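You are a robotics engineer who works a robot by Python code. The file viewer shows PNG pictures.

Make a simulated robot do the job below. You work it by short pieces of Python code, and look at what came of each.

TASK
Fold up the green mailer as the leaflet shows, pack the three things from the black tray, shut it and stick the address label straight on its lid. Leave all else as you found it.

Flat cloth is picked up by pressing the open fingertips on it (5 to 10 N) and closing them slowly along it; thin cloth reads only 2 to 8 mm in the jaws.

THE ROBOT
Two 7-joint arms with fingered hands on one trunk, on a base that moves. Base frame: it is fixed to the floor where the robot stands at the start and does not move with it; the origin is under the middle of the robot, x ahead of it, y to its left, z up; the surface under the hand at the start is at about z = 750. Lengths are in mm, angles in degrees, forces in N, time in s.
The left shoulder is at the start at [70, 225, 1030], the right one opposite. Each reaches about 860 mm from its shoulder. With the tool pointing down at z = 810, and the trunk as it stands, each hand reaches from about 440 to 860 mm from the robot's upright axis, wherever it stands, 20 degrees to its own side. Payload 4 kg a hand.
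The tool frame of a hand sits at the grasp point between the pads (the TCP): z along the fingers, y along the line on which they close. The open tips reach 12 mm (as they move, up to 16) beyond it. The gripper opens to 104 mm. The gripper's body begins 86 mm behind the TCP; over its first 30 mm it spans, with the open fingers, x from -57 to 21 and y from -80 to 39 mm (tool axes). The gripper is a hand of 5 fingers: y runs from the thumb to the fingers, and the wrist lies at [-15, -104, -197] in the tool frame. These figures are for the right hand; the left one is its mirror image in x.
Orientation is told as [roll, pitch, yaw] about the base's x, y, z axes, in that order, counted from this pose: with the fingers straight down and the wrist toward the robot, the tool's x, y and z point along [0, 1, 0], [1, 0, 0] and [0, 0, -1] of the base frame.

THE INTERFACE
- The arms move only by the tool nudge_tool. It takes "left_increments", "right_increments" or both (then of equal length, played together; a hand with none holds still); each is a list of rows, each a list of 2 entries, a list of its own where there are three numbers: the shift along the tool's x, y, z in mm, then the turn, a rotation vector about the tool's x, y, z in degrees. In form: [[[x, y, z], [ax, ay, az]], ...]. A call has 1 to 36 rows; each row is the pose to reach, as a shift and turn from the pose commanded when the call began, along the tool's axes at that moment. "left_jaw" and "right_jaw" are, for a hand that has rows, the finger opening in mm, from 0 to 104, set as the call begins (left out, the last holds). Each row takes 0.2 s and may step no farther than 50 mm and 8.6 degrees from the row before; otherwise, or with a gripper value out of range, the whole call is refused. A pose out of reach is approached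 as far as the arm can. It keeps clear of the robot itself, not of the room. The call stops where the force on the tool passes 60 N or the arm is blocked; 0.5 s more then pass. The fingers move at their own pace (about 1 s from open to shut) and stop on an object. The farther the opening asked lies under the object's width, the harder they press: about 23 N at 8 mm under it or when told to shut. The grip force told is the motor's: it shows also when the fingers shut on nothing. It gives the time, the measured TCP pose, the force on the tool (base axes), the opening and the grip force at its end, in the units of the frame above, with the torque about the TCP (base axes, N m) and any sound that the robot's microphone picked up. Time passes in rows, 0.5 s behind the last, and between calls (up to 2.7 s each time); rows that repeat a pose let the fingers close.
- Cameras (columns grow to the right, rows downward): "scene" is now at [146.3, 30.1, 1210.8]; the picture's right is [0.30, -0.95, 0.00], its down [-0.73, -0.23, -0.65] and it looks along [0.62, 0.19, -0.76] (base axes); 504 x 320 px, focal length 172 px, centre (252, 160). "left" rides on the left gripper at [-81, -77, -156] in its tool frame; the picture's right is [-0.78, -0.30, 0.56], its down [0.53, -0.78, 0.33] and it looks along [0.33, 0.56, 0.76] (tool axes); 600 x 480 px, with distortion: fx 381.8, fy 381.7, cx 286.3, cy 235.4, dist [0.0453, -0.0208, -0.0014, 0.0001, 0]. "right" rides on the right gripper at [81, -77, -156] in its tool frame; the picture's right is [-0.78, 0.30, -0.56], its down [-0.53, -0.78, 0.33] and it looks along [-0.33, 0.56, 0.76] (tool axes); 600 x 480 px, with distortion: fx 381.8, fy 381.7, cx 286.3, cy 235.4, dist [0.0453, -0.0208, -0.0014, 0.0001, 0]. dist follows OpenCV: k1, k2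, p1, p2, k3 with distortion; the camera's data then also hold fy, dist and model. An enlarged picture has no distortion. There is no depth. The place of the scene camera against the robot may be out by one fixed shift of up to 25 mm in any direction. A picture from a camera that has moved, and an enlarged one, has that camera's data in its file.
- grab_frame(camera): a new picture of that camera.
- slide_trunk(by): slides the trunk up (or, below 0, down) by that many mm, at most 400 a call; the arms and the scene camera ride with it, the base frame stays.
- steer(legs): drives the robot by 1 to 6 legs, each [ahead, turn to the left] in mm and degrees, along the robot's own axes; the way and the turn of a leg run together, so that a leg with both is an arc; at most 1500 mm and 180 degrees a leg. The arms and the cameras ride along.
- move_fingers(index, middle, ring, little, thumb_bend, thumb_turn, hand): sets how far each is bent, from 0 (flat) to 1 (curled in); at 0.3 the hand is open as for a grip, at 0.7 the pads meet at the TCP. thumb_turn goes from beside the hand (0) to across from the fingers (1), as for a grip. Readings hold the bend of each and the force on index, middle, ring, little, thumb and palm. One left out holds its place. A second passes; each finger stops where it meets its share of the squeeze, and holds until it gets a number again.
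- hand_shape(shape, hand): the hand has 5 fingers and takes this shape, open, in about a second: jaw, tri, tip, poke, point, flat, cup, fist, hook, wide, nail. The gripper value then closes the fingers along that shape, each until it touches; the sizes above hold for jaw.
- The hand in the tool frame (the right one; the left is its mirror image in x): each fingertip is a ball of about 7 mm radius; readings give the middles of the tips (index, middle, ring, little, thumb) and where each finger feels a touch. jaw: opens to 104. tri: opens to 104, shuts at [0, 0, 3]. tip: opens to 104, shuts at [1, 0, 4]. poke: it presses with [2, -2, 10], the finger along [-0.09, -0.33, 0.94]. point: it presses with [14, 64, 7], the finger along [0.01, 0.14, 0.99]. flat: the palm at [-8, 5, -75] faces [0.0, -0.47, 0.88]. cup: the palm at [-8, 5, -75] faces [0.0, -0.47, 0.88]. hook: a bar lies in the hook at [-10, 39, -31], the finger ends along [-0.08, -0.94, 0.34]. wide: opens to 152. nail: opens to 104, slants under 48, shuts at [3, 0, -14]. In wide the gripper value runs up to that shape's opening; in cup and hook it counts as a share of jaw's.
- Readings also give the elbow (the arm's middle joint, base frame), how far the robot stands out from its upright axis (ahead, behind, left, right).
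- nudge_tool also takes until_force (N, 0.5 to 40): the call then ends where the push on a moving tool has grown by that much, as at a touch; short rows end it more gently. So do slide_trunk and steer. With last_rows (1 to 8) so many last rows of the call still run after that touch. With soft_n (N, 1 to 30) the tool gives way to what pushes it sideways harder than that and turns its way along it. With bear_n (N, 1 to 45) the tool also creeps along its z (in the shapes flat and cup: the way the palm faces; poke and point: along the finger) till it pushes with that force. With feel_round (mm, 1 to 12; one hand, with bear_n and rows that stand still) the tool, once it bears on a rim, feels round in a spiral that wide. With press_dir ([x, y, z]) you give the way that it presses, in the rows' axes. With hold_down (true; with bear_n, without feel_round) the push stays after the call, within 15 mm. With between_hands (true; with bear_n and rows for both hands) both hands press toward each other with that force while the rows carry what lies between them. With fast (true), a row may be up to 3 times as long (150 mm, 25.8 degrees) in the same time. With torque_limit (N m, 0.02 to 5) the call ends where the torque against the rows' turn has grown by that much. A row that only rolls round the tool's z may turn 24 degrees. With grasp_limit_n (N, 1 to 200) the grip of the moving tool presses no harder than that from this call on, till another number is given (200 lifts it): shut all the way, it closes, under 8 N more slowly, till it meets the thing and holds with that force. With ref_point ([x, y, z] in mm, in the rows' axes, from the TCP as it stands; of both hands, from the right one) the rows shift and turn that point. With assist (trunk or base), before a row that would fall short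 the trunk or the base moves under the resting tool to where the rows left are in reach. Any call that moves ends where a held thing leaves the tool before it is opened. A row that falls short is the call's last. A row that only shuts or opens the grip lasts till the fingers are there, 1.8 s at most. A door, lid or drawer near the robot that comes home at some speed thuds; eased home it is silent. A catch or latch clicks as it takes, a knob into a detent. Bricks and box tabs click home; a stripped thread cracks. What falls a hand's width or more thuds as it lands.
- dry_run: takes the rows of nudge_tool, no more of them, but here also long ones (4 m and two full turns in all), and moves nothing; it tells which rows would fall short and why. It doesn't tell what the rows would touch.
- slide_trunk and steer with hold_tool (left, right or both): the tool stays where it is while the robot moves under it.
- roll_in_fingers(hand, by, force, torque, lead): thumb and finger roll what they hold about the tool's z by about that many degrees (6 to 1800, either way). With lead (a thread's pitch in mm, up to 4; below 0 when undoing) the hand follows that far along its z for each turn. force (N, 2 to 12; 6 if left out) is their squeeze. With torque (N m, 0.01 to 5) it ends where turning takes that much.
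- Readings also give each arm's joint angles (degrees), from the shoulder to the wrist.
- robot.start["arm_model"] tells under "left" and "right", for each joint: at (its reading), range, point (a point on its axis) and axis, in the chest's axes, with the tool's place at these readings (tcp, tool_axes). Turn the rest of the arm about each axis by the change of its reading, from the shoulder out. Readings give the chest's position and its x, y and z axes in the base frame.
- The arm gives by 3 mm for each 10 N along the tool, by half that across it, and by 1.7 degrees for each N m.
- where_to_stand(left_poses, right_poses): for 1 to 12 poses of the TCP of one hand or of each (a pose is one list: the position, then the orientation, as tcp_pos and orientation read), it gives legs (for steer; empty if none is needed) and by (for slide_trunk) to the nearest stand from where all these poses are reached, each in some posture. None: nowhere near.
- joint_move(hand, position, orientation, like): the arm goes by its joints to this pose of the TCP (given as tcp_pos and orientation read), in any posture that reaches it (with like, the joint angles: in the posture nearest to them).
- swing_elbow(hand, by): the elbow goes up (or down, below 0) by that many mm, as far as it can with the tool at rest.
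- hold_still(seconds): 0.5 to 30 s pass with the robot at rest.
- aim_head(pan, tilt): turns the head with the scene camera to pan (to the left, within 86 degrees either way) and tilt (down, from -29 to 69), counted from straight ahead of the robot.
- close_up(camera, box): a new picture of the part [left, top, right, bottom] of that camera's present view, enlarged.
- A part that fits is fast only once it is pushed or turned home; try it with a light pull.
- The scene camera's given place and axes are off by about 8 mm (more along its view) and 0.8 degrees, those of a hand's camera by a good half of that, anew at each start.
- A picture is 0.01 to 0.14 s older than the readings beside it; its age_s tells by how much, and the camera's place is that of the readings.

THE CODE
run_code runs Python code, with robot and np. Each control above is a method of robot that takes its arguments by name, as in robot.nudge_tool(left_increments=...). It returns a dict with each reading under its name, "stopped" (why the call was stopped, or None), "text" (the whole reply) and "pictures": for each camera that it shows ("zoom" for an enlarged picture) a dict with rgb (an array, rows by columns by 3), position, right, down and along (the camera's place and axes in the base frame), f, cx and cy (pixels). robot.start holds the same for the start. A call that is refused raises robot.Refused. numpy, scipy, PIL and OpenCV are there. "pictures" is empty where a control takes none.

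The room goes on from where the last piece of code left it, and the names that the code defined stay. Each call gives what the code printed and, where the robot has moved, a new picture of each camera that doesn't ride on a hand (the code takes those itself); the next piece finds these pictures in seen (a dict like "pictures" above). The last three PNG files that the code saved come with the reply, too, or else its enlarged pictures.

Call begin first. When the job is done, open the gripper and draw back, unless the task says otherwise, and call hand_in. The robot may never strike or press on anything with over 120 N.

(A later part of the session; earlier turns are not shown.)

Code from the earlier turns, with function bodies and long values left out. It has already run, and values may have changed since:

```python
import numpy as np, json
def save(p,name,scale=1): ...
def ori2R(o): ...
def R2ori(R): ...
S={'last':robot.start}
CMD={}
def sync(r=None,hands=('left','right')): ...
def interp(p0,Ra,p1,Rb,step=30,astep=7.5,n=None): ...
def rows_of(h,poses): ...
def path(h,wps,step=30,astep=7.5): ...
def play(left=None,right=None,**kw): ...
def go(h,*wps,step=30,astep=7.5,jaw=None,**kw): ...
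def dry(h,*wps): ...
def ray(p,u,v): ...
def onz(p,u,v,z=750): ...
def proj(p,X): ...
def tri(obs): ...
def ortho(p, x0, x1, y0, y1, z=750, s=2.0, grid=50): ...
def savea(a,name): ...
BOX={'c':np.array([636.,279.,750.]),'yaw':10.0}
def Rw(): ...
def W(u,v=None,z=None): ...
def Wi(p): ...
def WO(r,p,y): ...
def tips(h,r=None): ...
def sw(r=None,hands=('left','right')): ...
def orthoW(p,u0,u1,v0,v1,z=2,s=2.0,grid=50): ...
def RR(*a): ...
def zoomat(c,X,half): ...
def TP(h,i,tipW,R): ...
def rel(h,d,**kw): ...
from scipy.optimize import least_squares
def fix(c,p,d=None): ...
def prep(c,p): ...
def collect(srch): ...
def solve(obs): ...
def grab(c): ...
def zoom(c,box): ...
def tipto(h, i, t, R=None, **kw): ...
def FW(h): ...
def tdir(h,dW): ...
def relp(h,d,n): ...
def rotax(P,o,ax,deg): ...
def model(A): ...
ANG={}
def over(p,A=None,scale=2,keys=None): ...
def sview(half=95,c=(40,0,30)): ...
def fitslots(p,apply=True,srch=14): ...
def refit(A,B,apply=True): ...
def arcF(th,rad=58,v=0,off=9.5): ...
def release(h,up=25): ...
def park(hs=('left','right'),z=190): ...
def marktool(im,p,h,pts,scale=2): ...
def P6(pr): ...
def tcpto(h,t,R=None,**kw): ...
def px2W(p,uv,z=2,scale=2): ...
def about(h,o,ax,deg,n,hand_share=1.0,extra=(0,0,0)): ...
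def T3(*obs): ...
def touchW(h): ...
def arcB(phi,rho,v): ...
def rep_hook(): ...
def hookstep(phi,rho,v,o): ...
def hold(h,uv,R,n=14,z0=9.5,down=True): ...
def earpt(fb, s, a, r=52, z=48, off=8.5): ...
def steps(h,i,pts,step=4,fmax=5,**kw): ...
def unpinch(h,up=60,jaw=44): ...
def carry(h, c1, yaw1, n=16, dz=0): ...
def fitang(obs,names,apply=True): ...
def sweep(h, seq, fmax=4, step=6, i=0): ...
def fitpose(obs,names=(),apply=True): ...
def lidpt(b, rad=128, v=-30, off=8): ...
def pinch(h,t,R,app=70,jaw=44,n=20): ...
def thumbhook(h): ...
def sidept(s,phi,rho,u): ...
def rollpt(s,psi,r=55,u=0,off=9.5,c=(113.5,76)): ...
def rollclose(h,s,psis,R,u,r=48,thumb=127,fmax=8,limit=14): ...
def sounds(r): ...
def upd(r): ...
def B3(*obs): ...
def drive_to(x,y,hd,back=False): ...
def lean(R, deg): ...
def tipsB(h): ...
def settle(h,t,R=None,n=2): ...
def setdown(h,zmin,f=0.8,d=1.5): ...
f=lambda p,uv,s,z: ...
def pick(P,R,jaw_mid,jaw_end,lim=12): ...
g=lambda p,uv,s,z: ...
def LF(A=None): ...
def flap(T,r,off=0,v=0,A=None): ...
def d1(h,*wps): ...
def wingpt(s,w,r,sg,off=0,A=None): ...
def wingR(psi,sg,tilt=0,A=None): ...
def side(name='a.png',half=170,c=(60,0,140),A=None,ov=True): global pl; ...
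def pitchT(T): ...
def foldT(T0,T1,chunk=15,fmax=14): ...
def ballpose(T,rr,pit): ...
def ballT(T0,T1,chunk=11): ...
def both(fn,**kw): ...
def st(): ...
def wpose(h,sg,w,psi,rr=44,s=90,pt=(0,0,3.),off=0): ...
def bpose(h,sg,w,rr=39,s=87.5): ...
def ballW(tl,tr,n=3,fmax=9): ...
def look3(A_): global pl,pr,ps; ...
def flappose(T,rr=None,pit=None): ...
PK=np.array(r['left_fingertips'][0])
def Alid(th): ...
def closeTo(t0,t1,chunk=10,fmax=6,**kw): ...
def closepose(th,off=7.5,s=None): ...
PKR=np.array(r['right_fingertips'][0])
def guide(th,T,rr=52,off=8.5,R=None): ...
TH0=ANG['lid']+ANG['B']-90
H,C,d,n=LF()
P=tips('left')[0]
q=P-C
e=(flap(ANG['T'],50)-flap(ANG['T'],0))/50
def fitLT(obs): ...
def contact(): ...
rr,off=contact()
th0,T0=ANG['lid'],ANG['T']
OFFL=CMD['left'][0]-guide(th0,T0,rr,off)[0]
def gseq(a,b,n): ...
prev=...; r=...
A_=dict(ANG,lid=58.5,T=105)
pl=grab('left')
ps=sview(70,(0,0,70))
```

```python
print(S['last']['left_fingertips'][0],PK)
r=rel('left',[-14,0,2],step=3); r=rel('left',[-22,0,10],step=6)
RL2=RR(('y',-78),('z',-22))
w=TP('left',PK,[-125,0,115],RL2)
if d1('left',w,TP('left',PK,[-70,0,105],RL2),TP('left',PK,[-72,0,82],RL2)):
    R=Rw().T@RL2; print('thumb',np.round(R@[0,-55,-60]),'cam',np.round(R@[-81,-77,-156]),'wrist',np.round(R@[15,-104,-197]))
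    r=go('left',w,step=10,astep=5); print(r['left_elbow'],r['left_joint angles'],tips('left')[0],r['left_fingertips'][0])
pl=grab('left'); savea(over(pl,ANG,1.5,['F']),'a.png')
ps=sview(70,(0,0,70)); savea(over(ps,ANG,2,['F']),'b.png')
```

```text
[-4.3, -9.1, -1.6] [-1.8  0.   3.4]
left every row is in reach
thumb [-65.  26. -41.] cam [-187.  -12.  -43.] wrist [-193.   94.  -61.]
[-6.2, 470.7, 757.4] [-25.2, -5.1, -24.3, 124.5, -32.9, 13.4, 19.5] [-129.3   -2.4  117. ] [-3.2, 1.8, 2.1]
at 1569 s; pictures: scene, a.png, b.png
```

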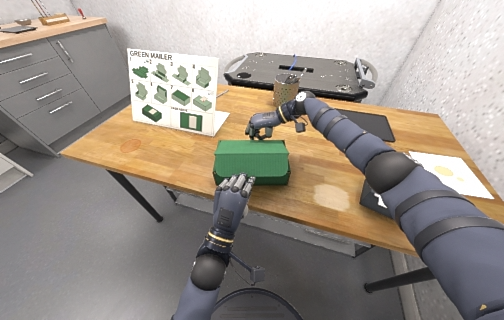

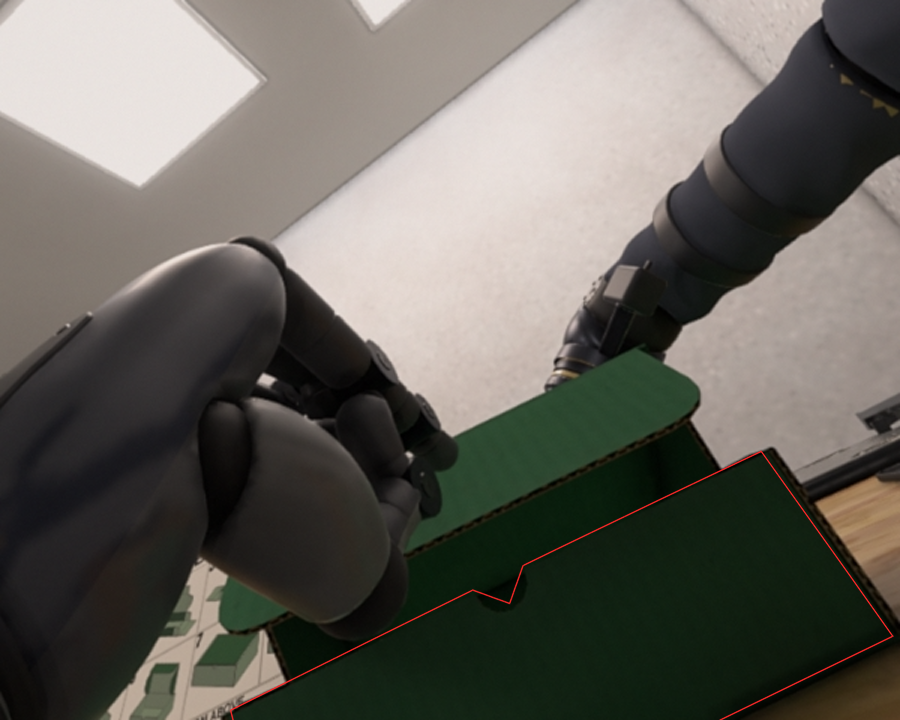

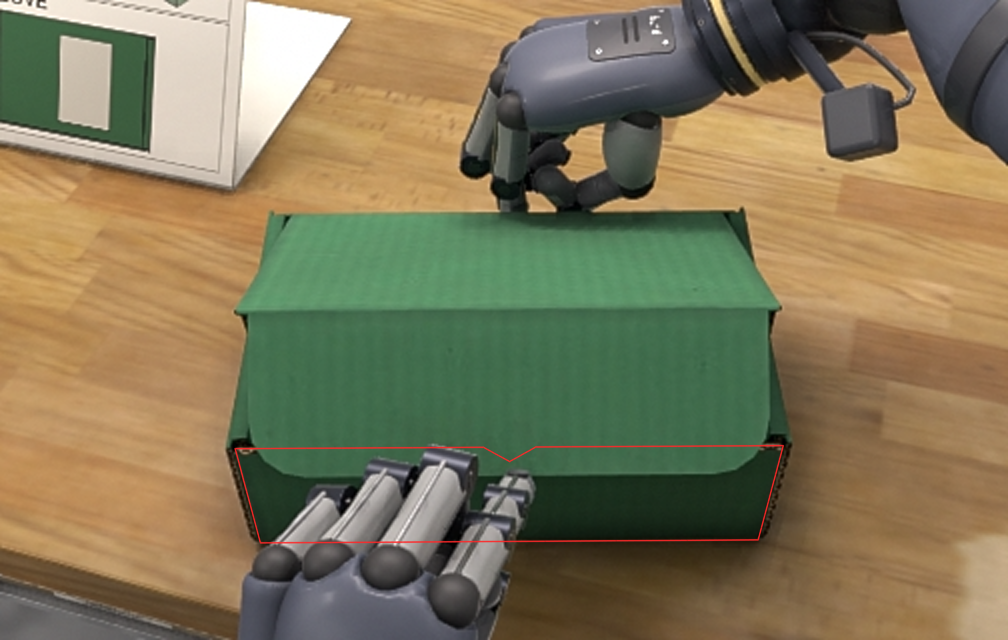

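```python
ANG.update(lid=64,T=68)
fitLT([(ps,2,'lid',1,(781,308)),(ps,2,'lid',2,(235,313)),(ps,2,'T',2,(722,472)),(ps,2,'T',3,(297,476)),(pl,1.5,'lid',1,(640,348)),(pl,1.5,'T',2,(688,421))])
def ballto(h,t,R,n=3,it=1):
    for k in range(it):
        r=S['last']; off=np.clip(CMD[h][0]-np.array(r[h+'_tcp_pos']),-3,3)*0.7
        tg=TP(h,0,t,R); p0=CMD[h][0]
        r=play(**{h:[(p0+(tg[0]+off-p0)*i/n,R) for i in range(1,n+1)]})
    return r
def gpt(th,T,rr,off=8.5): return flap(T,rr,-off,A=dict(ANG,lid=th))
r=ballto('left',gpt(ANG['lid'],ANG['T'],55,14),RL2,n=4)
for th,T,rr in ((64,72,55),(63,80,54),(61,88,53),(59,96,52),(57.5,103,51),(57.5,107,51)):
    r=ballto('left',gpt(th,T,rr),RL2,n=2)
    print((th,T),np.round(gpt(th,T,rr),1),tips('left')[0],r['left_finger forces'],r['right_finger forces'][0])
A_=dict(ANG,lid=58,T=105)
pl=grab('left'); savea(over(pl,A_,1.5,['F','lid','T']),'a.png')
ps=sview(70,(0,0,70)); savea(over(ps,A_,2,['F','lid','T']),'b.png')
```

```text
[63.8 71.1] [  2.   0.  -1.  -2.  10.   0. -10.  -1.   5.  -3.   2.   3.]
(64, 72) [-101.     0.   103.1] [-100.7   -0.2  103. ] [0.5, 0.0, 0.0, 0.1, 0.0, 0.0] 1.4
(63, 80) [-94.9   0.  101. ] [-95.1   0.3  99.5] [0.8, 0.0, 0.1, 0.1, 0.0, 0.0] 1.6
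(61, 88) [-87.9   0.  102.3] [-90.1  -0.1 103.7] [1.5, 0.1, 0.0, 0.1, 0.0, 0.0] 2.0
(59, 96) [-80.5   0.  104.1] [-82.6  -1.5 104.9] [2.7, 0.1, 0.0, 0.0, 0.0, 0.0] 1.6
(57.5, 103) [-73.9   0.  105.5] [-74.5   0.1 104.5] [3.4, 0.0, 0.0, 0.0, 0.0, 0.0] 1.3
(57.5, 107) [-70.7   0.  103.8] [-71.4  -1.4 105. ] [3.6, 0.1, 0.0, 0.0, 0.0, 0.0] 1.3
at 1576 s; pictures: scene, a.png, b.png
```

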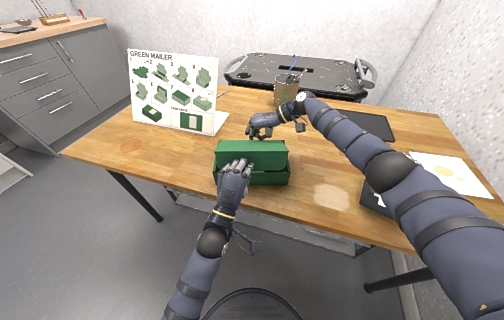

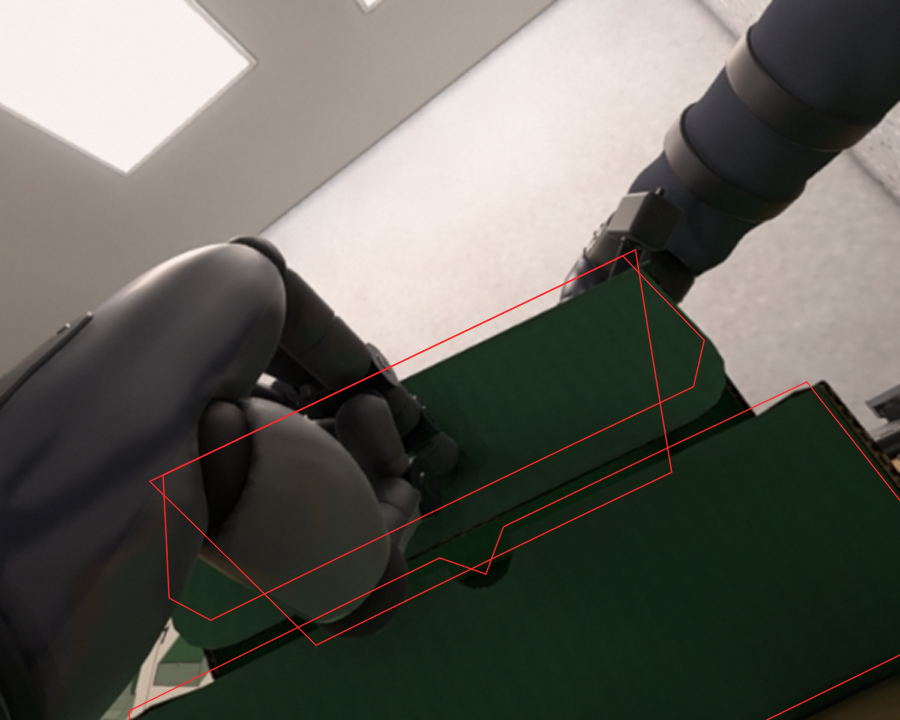

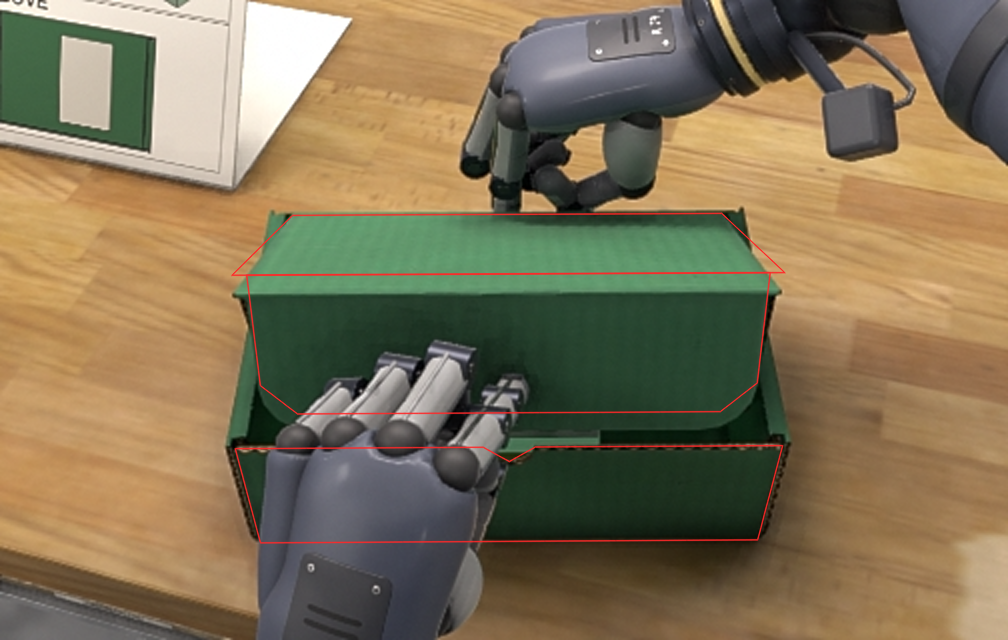

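```python
ANG.update(lid=61,T=104)
fitLT([(ps,2,'lid',1,(782,292)),(ps,2,'lid',2,(233,295)),(ps,2,'T',2,(718,428)),(pl,1.5,'lid',1,(648,260)),(pl,1.5,'T',2,(716,403))])
rr,off=contact()
th0,T0=ANG['lid'],ANG['T']
for th in (63.5,66,68.5,70):
    t=gpt(th,T0+1.5,rr,off)
    if t[2]<79: break
    r=ballto('left',t,RL2,n=2)
    print(th,np.round(t,1),tips('left')[0],FW('left'),r['left_finger forces'],r['right_finger forces'][0])
    if r['left_finger forces'][0]>8: break
pl=grab('left'); save(pl,'a.png',1.5)
ps=sview(70,(0,0,70)); save(ps,'b.png',2)
```

```text
[ 61.5 102.2] [ 1.  2.  0.  2.  1.  2. -0. -2. -5.  1.]
r 40.448183132513456 off 7.322613951794838 tip [-72.3   0.   79.7]
63.5 [-71.5   0.   99.4] [-71.6  -0.7 102.2] [-2.5 -0.5  1.3] [2.8, 0.1, 0.1, 0.0, 0.0, 0.0] 1.1
66 [-72.5   0.   93.1] [-74.6   1.3  89. ] [-2.1 -1.2 -0.6] [2.9, 0.0, 0.1, 0.0, 0.0, 0.1] 3.2
68.5 [-73.3   0.   86.6] [-77.5   2.5  84.1] [-0.6  0.3  0. ] [1.3, 0.0, 0.0, 0.0, 0.0, 0.1] 2.1
70 [-73.6   0.   82.8] [-76.   -1.7  79.9] [-0.9  1.5  0.5] [2.2, 0.1, 0.1, 0.0, 0.1, 0.0] 2.9
at 1579 s; pictures: scene, a.png, b.png
```

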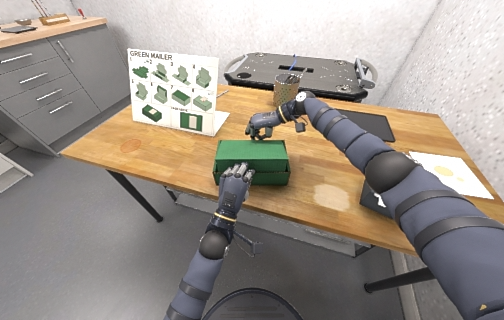

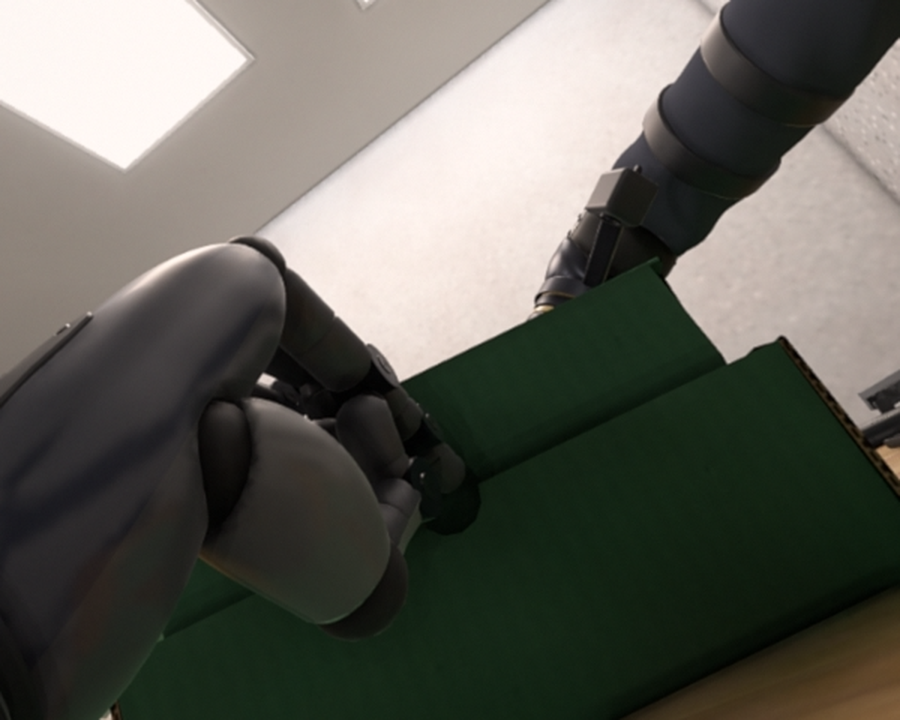

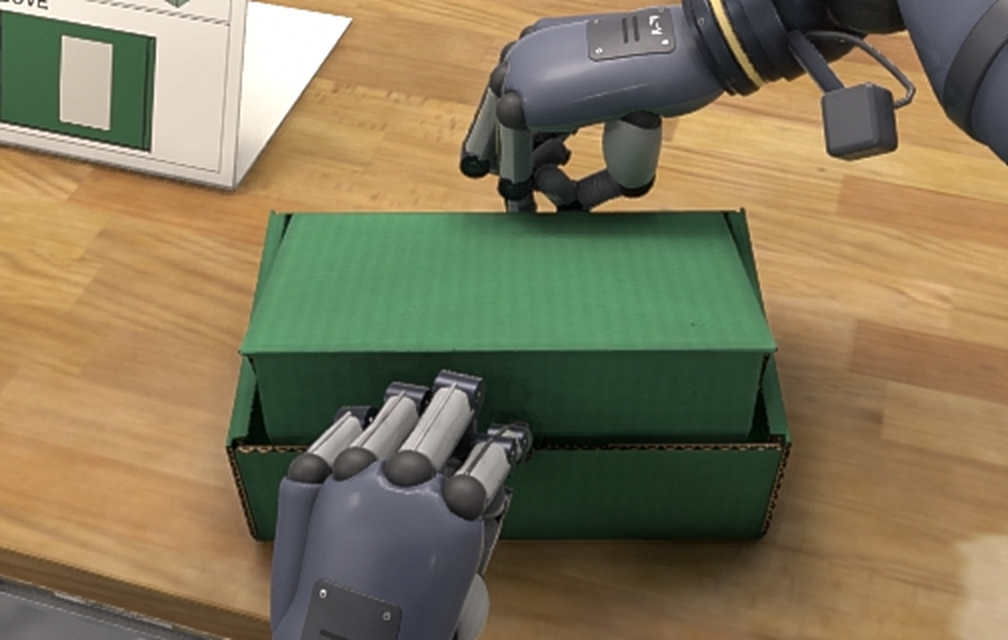

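```python
r=play(left=relp('left',[-18,0,10],4)+[(CMD['left'][0]+Rw()@np.array([-18-2.*i,0,10+8.*i]),CMD['left'][1]) for i in range(1,6)],right=relp('right',[8,0,0],2)+[(CMD['right'][0]+Rw()@np.array([8,0,15.*i]),CMD['right'][1]) for i in range(1,8)])
Rt=RR(('y',-19),('z',80))
def lidtop(th,s=125,off=9,v=0):
    H,C,d,n=LF(dict(ANG,lid=th,B=90)); return H+d*s-n*off+[0,v,0]
r=go('right',TP('right',PKR,lidtop(71,off=30),Rt),step=25)
r=ballto('right',lidtop(71,off=11),Rt,n=3)
for th in (75,79,83,86,88,90):
    r=ballto('right',lidtop(th),Rt,n=3); print(th,np.round(lidtop(th),1),tips('right')[0],FW('right'),r['right_finger forces'][0])
    if r['right_finger forces'][0]>9: break
pl=grab('left'); save(pl,'a.png',1.5)
ps=sview(70,(0,0,70)); save(ps,'b.png',2)
pr=grab('right'); save(pr,'c.png',1.5)
```

```text
75 [-44.4   0.  113.7] [-44.3   3.  115. ] [-0.4  0.8  0.5] 1.1
79 [-47.    0.  105.4] [-47.7   2.  105.7] [ 0.8 -0.3  1.4] 1.5
83 [-49.    0.   96.9] [-49.7  -1.3  97.1] [-0.1  0.7  0.9] 1.2
86 [-50.1   0.   90.4] [-53.4  -1.9  91. ] [ 0.1 -0.1 -0.8] 0.6
88 [-50.6   0.   86.1] [-51.4   0.9  85.3] [-0.  -1.1  2.2] 1.2
90 [-51.    0.   81.7] [-51.5   3.7  83. ] [0.8 0.1 1.7] 1.1
at 1591 s; pictures: scene, a.png, b.png, c.png
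```

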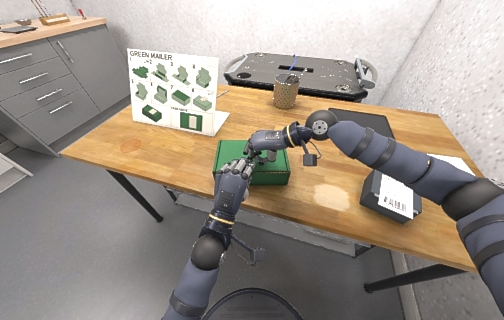

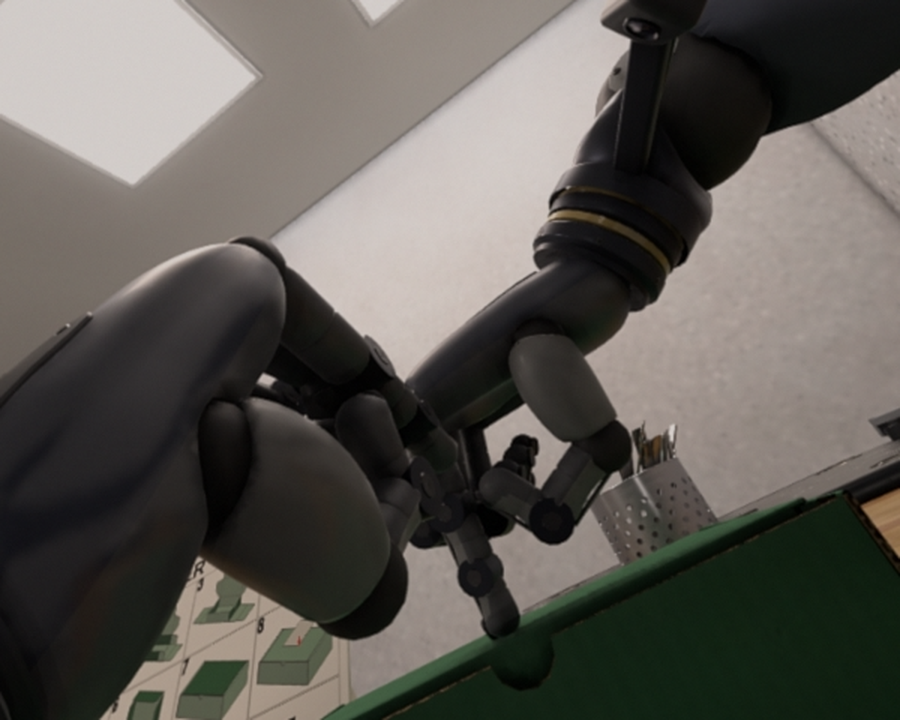

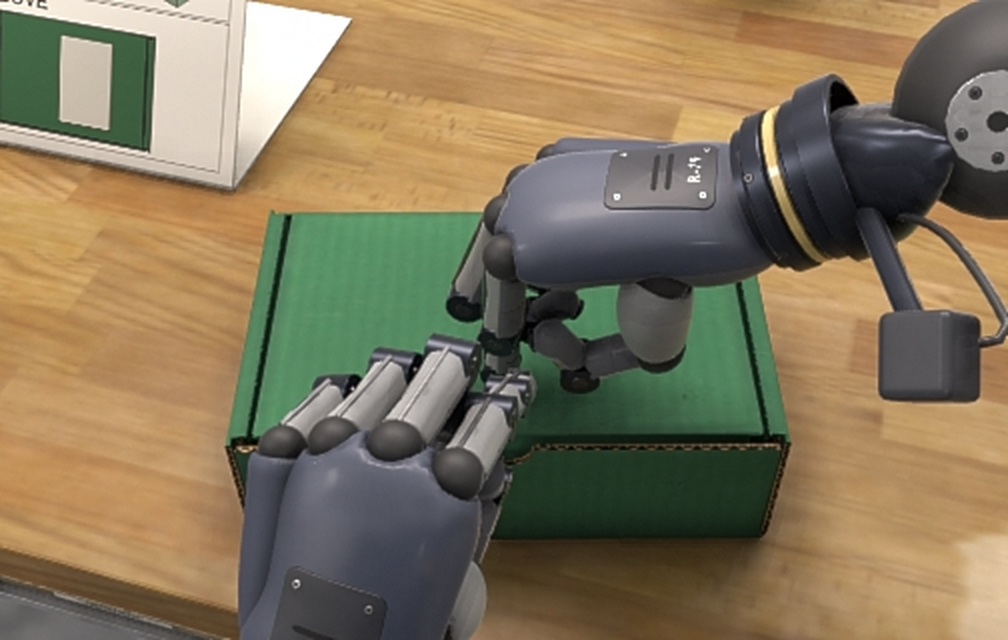

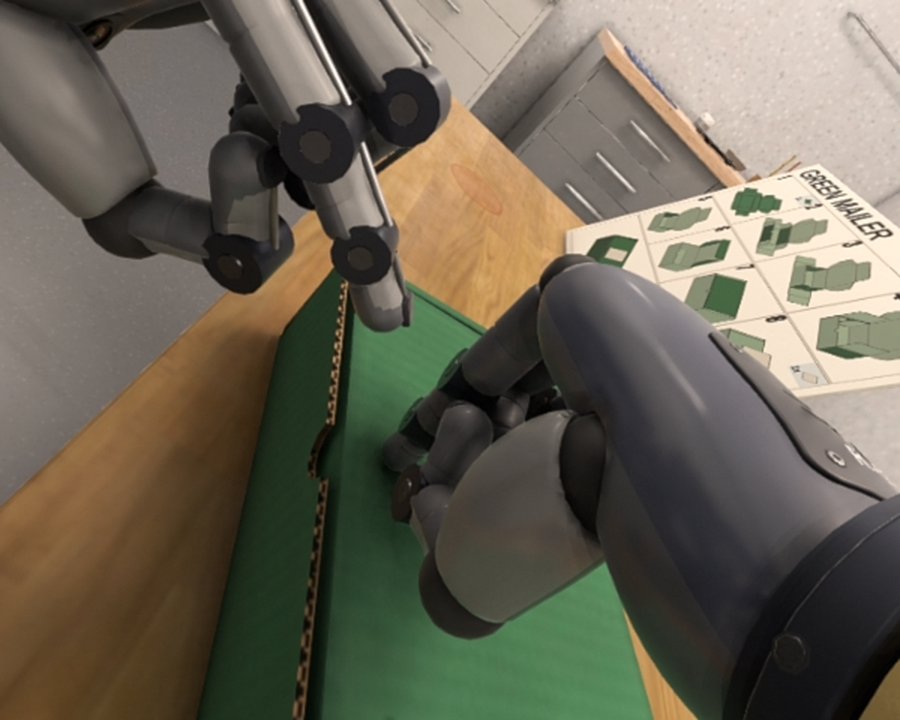

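```python
for k in range(10):
    r=play(right=relp('right',[0,0,-1.2],1)*2); print(tips('right')[0],FW('right'),r['right_finger forces'][0])
    if r['right_finger forces'][0]>4: break
ps=sview(70,(0,0,70)); save(ps,'b.png',2)
pr=grab('right'); save(pr,'c.png',1.5)
pl=grab('left'); save(pl,'a.png',1.5)
```

```text
[-51.9  -2.5  82.7] [-0.2 -0.1  1.6] 1.0
[-50.5   1.1  80.7] [-0.1 -0.1  1.8] 1.1
[-50.4   1.7  78.7] [-0.2 -1.7  0.5] 1.0
[-50.7   1.7  78.5] [1.  0.1 1.8] 1.1
[-50.    2.1  76.3] [0.  0.1 2.3] 1.3
[-50.    2.1  76.1] [0.3 0.6 1.7] 1.9
[-51.5  -2.1  75.8] [-0.4  1.3  2.6] 2.7
[-51.4  -2.   75.6] [-0.3  0.6  6.3] 5.8
at 1596 s; pictures: scene, b.png, c.png, a.png
```

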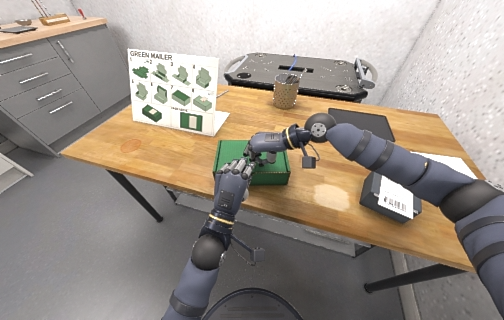

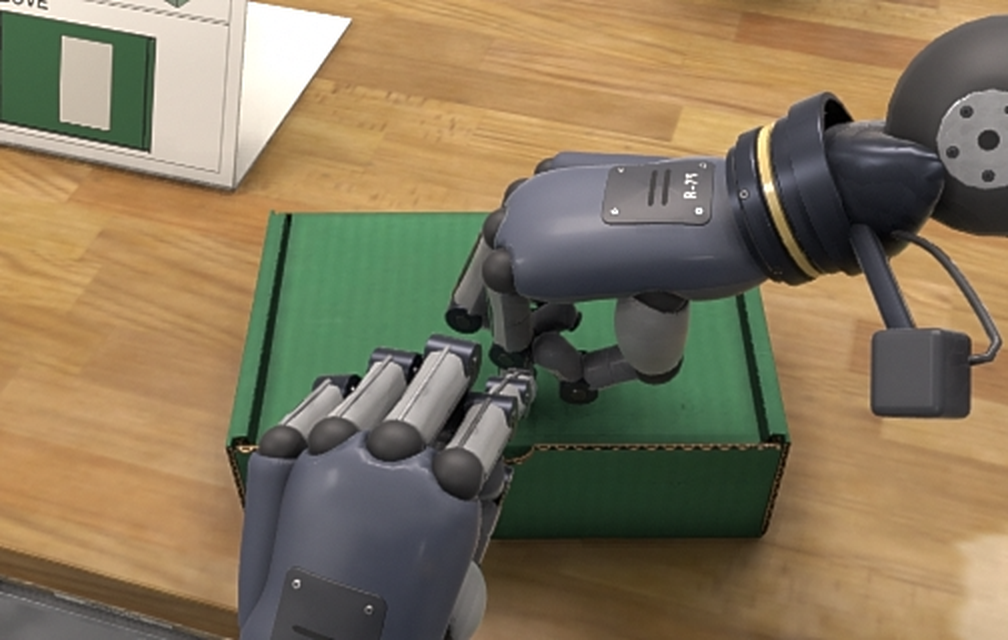

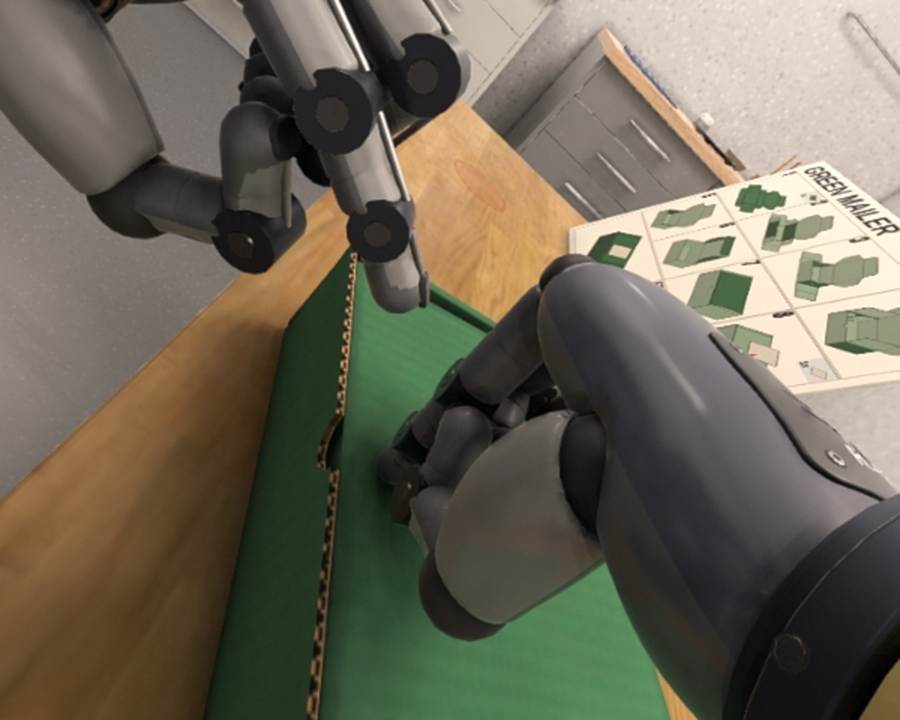

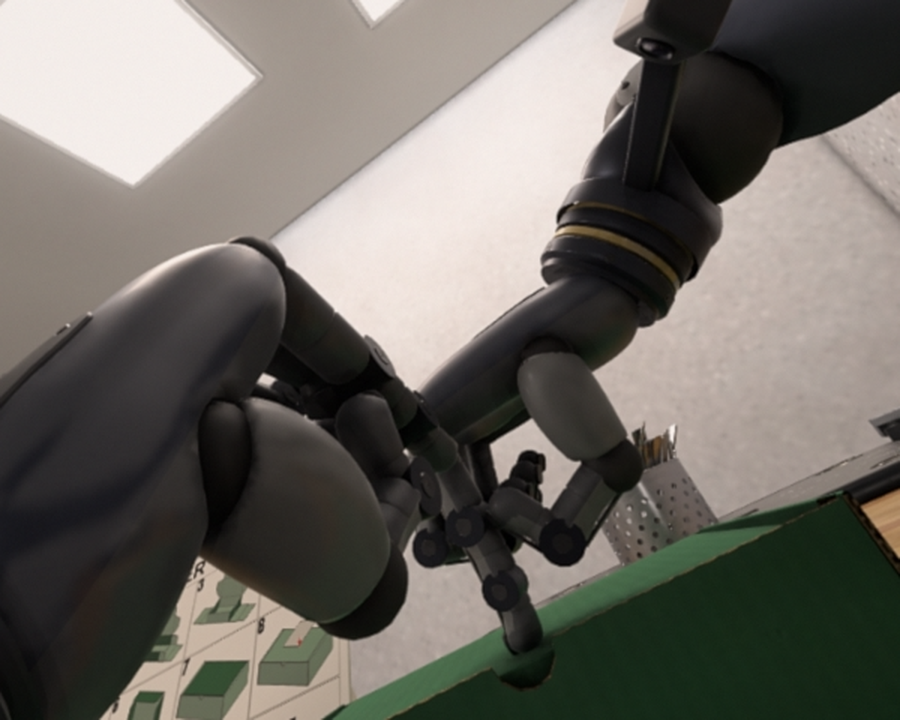

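```python
r=rel('right',[0,0,0.8])
wl_=[TP('left',PK,[-125,40,140],RR(('y',-55),('z',-35))),TP('left',PK,[-110,170,130],RR(('y',-45),('z',-55))),(W(-45,250,110),RR(('y',-42),('z',-72)))]
if d1('left',*wl_): r=go('left',*wl_,step=20,astep=6); print(r['left_elbow'],Wi(r['left_tcp_pos']))
r=upd(robot.hold_still(seconds=30)); print(r['right_mean force'],r['right_finger forces'],tips('right')[0])
for k in range(14):
    r=play(right=relp('right',[0,0,1.5],1)*2); print(tips('right')[0],r['right_finger forces'][0])
r=rel('right',[0,0,25])
pl=zoomat('left',W(0,0,70),190); save(pl,'a.png',1.5)
ps=sview(70,(0,0,70)); save(ps,'b.png',2)
pr=grab('right'); save(pr,'c.png',1.5)
```

```text
left every row is in reach
[181.5, 849.2, 1027.8] [-48.4 251.3 110.6]
[0.03, 0.3, 4.84] [4.4, 0.1, 0.1, 0.1, 0.0, 0.0] [-49.1   3.7  74.1]
[-49.2   3.6  74.3] 1.5
[-49.2   4.   75.1] 0.5
[-51.9   0.9  78.3] 0.1
[-50.9   1.4  78.5] 0.1
[-50.9   1.2  80.1] 0.0
[-50.8   2.4  83.8] 0.1
[-51.2   3.3  84. ] 0.1
[-51.4   1.6  85.6] 0.0
[-51.3   1.5  87.4] 0.0
[-50.5   3.   89.3] 0.0
[-51.2   0.9  90. ] 0.1
[-50.3   2.5  91.2] 0.1
[-49.7   2.1  93.3] 0.1
[-50.4   3.1  93.5] 0.0
at 1640 s; pictures: scene, a.png, b.png, c.png
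```

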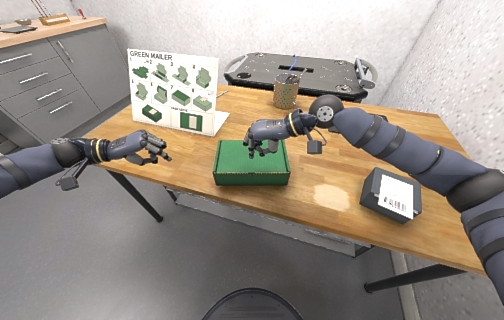

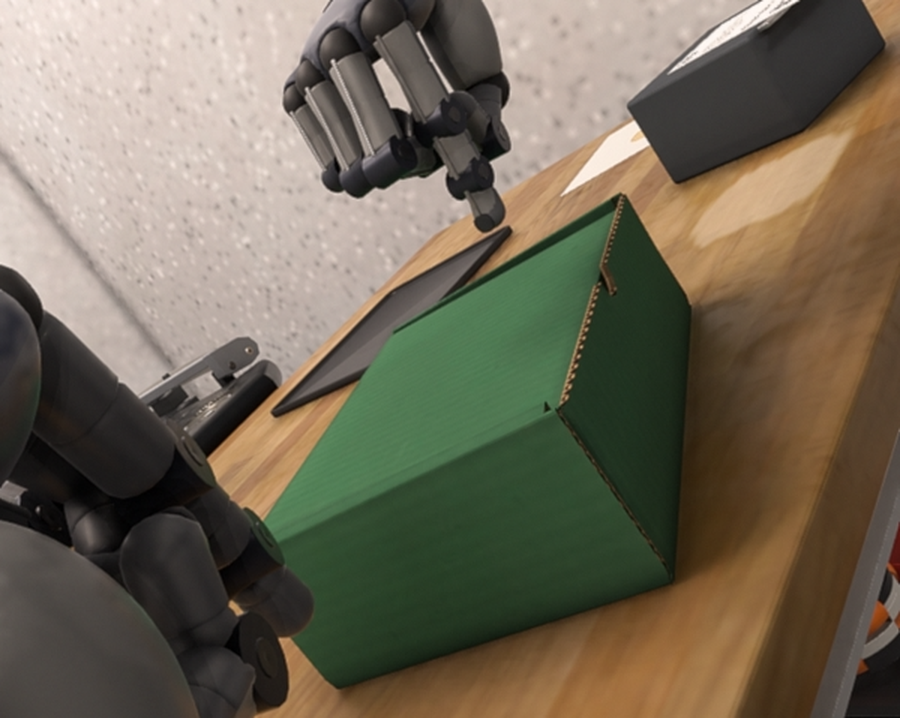

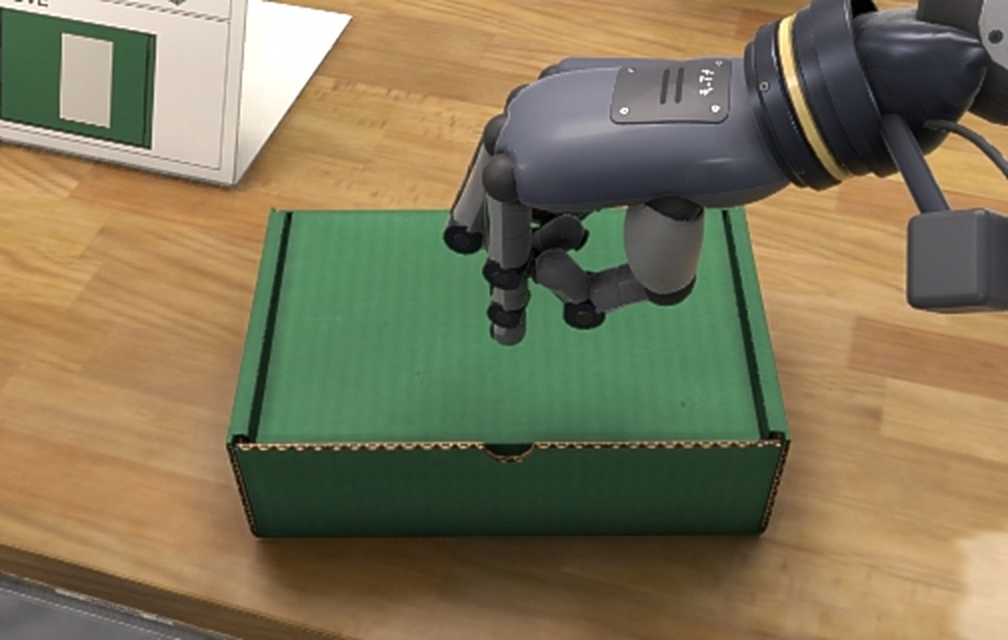

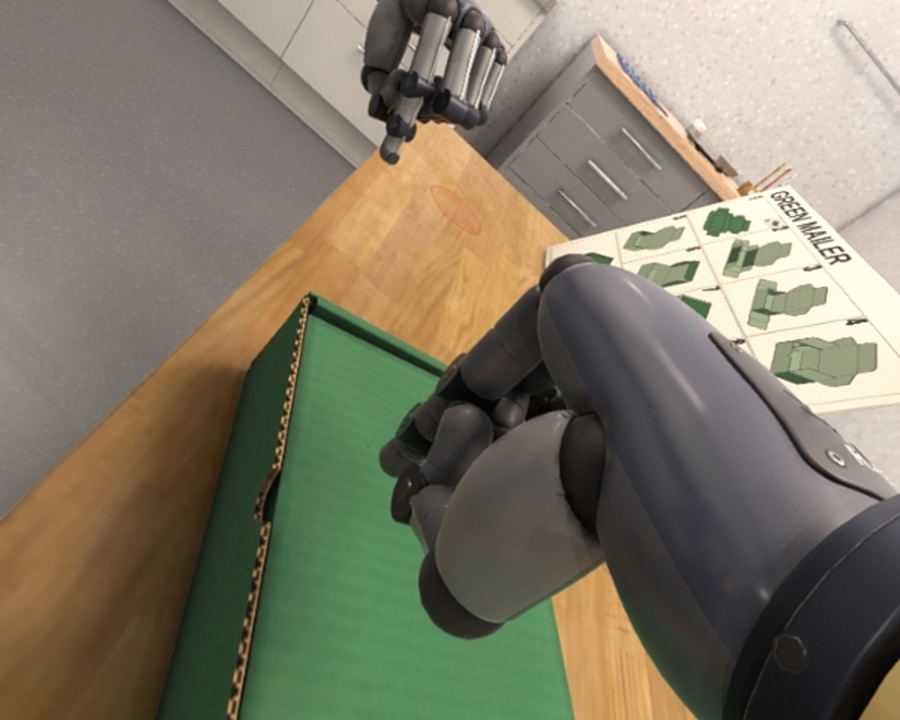

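```python
wr_=[(W(-40,-150,170),RR(('y',-19),('z',70))),(np.array([560,-150,930.]),ori2R([0,-10,50]))]
if d1('right',*wr_): r=go('right',*wr_,step=20,astep=6); print(r['right_elbow'],r['right_joint angles'])
LC=np.array([530,-45,820.])
q1=zoomat('right',LC,170); save(q1,'a.png',1.6)
upd(robot.aim_head(pan=-30,tilt=40))
q2=zoomat('scene',LC,42); save(q2,'b.png',2)
q3=zoomat('left',LC,70); save(q3,'c.png',1.6)
```

```text
right every row is in reach
[164.3, -248.2, 1095.3] [61.5, 101.5, -59.8, 93.2, 134.6, -63.0, -58.8]
at 1647 s; pictures: scene, a.png, b.png, c.png
```

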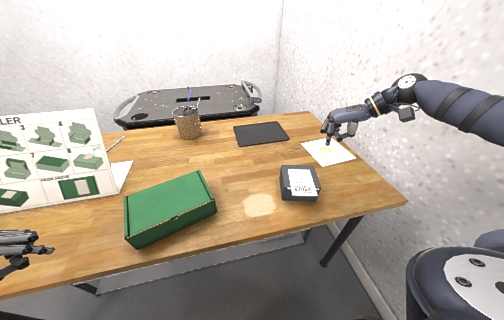

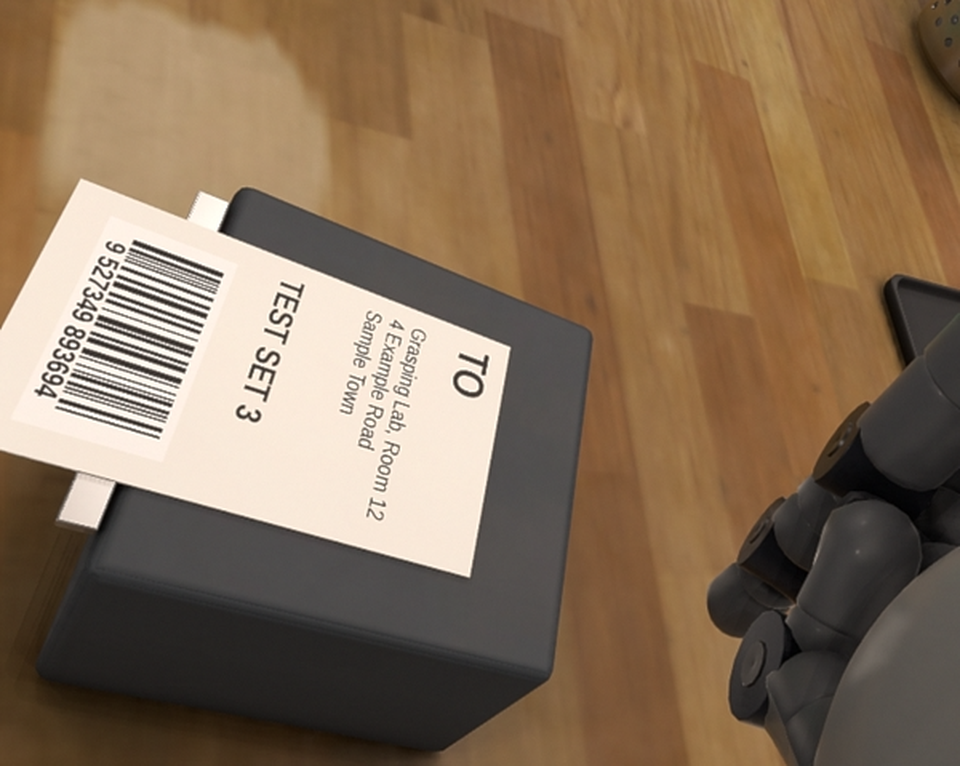

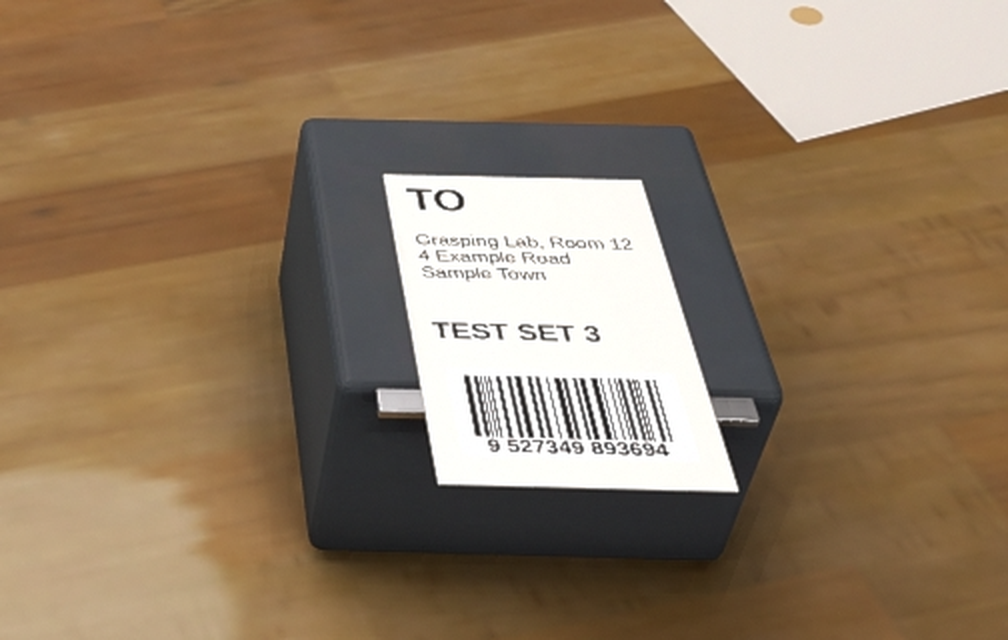

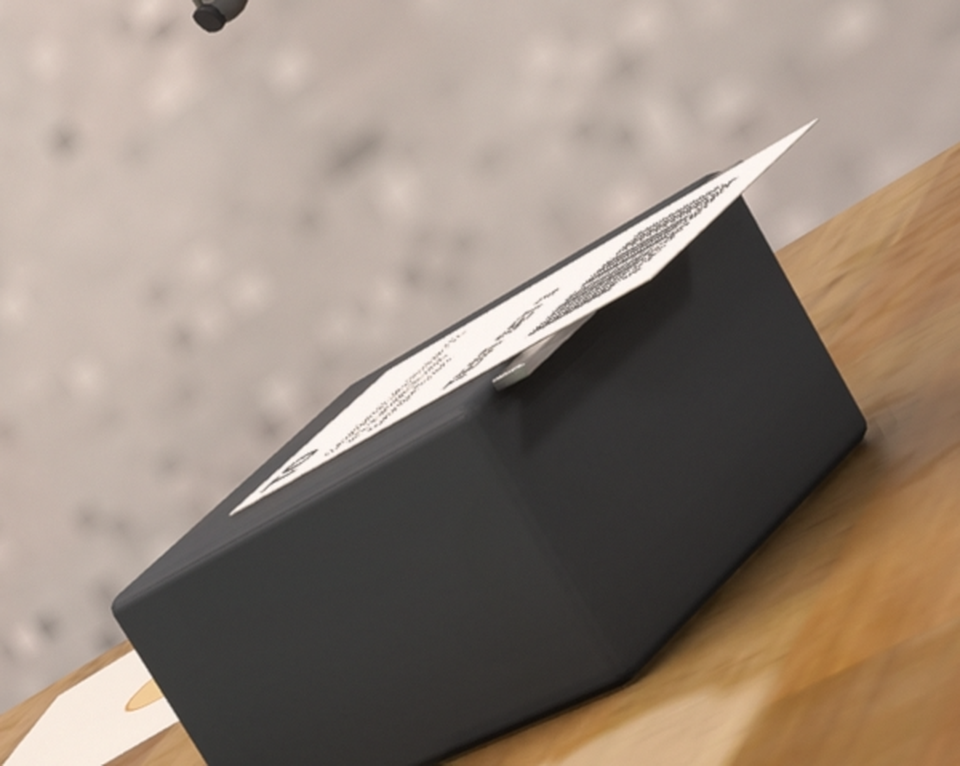

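```python
LB={}
LB['FL'],e1=B3((q1,(81,179),1.6),(q2,(437,485),2),(q3,(650,279),1.6))
LB['FR'],e2=B3((q2,(739,492),2),(q3,(817,119),1.6))
LB['BL'],e3=B3((q1,(511,346),1.6),(q2,(383,174),2),(q3,(229,515),1.6))
LB['BR'],e4=B3((q1,(470,577),1.6),(q2,(642,180),2))
print(LB,e1,e2,e3,e4)
print('bar FL',B3((q1,(200,192),1.6),(q2,(378,411),2),(q3,(523,365),1.6)),'bar FR',B3((q1,(57,518),1.6),(q2,(760,420),2)))
print('body top FL',B3((q1,(243,190),1.6),(q2,(341,385),2),(q3,(470,405),1.6)))
for a,b in (('FL','FR'),('BL','BR'),('FL','BL'),('FR','BR')):
    dd=LB[b]-LB[a]; print(a,b,np.round(np.linalg.norm(dd),1),np.round(np.degrees(np.arctan2(dd[1],dd[0])),1))
```

```text
{'FL': array([486.6,   9.4, 825.5]), 'FR': array([456.3, -62.1, 824.9]), 'BL': array([589.6, -37.8, 826. ]), 'BR': array([ 554.3, -106.1,  830.1])} [2.3, 1.7, 1.6] [0.2, 0.2] [2.9, 2.6, 2.0] [1.7, 1.7]
bar FL (array([513.6,   9.8, 824.5]), [2.7, 1.9, 1.6]) bar FR (array([469.8, -79.5, 829.1]), [1.1, 1.1])
body top FL (array([525.3,  13.3, 823.5]), [3.0, 2.2, 1.3])
FL FR 77.7 -113.0
BL BR 77.0 -117.3
FL BL 113.3 -24.6
FR BR 107.6 -24.2
at 1647 s; pictures: none, as the robot has not moved
```

```python
r=go('right',(np.array([600,-30,950.]),ori2R([0,-10,35])))
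r=upd(robot.steer(legs=[[-100,0]])); sync(); print(r['stopped'],r['robot x, y, heading'],r['right_elbow'])
upd(robot.hand_shape(shape='tri',hand='right'))
HL=-24.4; eL=np.array([np.cos(np.radians(HL)),np.sin(np.radians(HL)),0]); NE=np.array([471.5,-26.3,825.])
RLb=ori2R([0,-70,HL])
pre=[(np.array([470,0,930.]),ori2R([0,-25,0])),(NE-eL*50+[0,0,45],ori2R([0,-55,-18])),(NE-eL*40,RLb)]
d1('right',*pre,(NE+eL*9,RLb),(NE-eL*20+[0,0,40],RLb),(W(-60,-20,130),RR(('y',-72))),(W(-50,-20,92),RR(('y',-78))))
print(np.round(RLb@[0,-55,-60]),np.round(RLb@[81,-77,-156]),np.round(RLb@[-15,-104,-197]))
```

```text
None [-33.5, 287.1, 7.3] [114.3, -257.2, 1076.2]
right right hand would fall short: row 2, 3, 4, 5, 6 (row 2: joint 4 at its end (1 is at the shoulder); short by 73.0 mm and 34.0 degrees; another posture of the arm reaches the last pose; with assist the robot looks for a place from which the rows are in reach)
[-68.  31. -31.] [-124.  145.  -19.] [-207.   78.  -30.]
at 1652 s; pictures: scene
```

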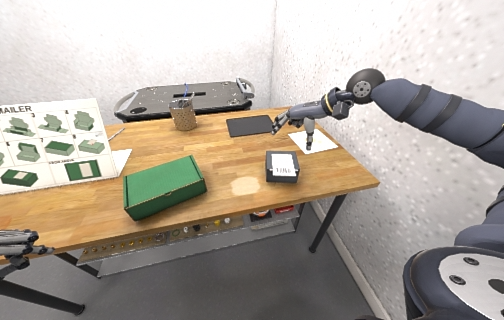

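```python
print(S['last']['left_tcp_pos'],S['last']['left_orientation'],S['last']['left_joint angles'])
preL=[(np.array([470,420,920.]),ori2R([0,-45,-40])),(np.array([440,150,900.]),ori2R([0,-55,-35])),(NE-eL*50+[0,0,30],ori2R([0,-65,-28])),(NE-eL*40,RLb)]
d1('left',*preL,(NE+eL*9,RLb),(NE-eL*20+[0,0,40],RLb),(W(-70,-20,130),RR(('y',-72))),(W(-50,-20,92),RR(('y',-78))))
d1('right',(np.array([560,-100,1000.]),ori2R([0,-10,40])),TP('right',PKR,[45,-120,140],RR(('y',-22),('z',65))),TP('right',PKR,[45,-20,80],RR(('y',-22),('z',65))))
```

```text
[449.4, 592.8, 861.1] [0.2, -42.1, -64.8] [74.2, 73.2, -92.3, 92.6, -5.6, 50.2, 76.5]
left left hand would fall short: row 3, 4, 5, 6, 7 (row 3: the arm would meet the robot's body; short by 20.0 mm and 1.0 degrees; another posture of the arm reaches the last pose; with assist the robot looks for a place from which the rows are in reach)
right every row is in reach
at 1652 s; pictures: scene
```

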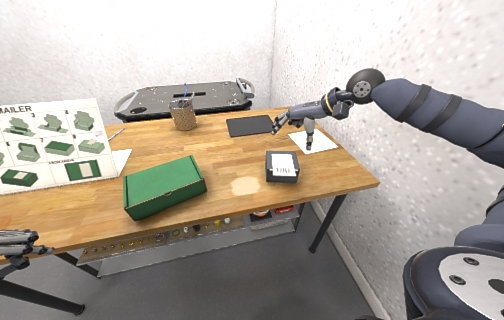

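```python
r=go('right',(np.array([540,60,950.]),ori2R([0,-10,10]))); print(r['right_elbow'])
r=upd(robot.steer(legs=[[-80,0]])); sync(); print(r['stopped'],r['robot x, y, heading'],r['right_elbow'],r['right_tcp_pos'],r['right_joint angles'])
pre=[(np.array([470,20,910.]),ori2R([0,-35,-10])),(NE-eL*45+[0,0,35],ori2R([0,-58,-22])),(NE-eL*40,RLb)]
d1('right',*pre,(NE+eL*9,RLb),(NE-eL*20+[0,0,40],RLb),(W(-60,-20,130),RR(('y',-72))),(W(-50,-20,92),RR(('y',-78))))
```

```text
[234.3, -209.9, 1014.3]
None [-114.0, 272.0, 7.3] [152.3, -219.0, 1014.5] [458.0, 52.3, 948.4] [64.7, 67.4, -47.3, 121.3, 58.0, -77.8, 44.9]
right every row is in reach
at 1654 s; pictures: scene
```

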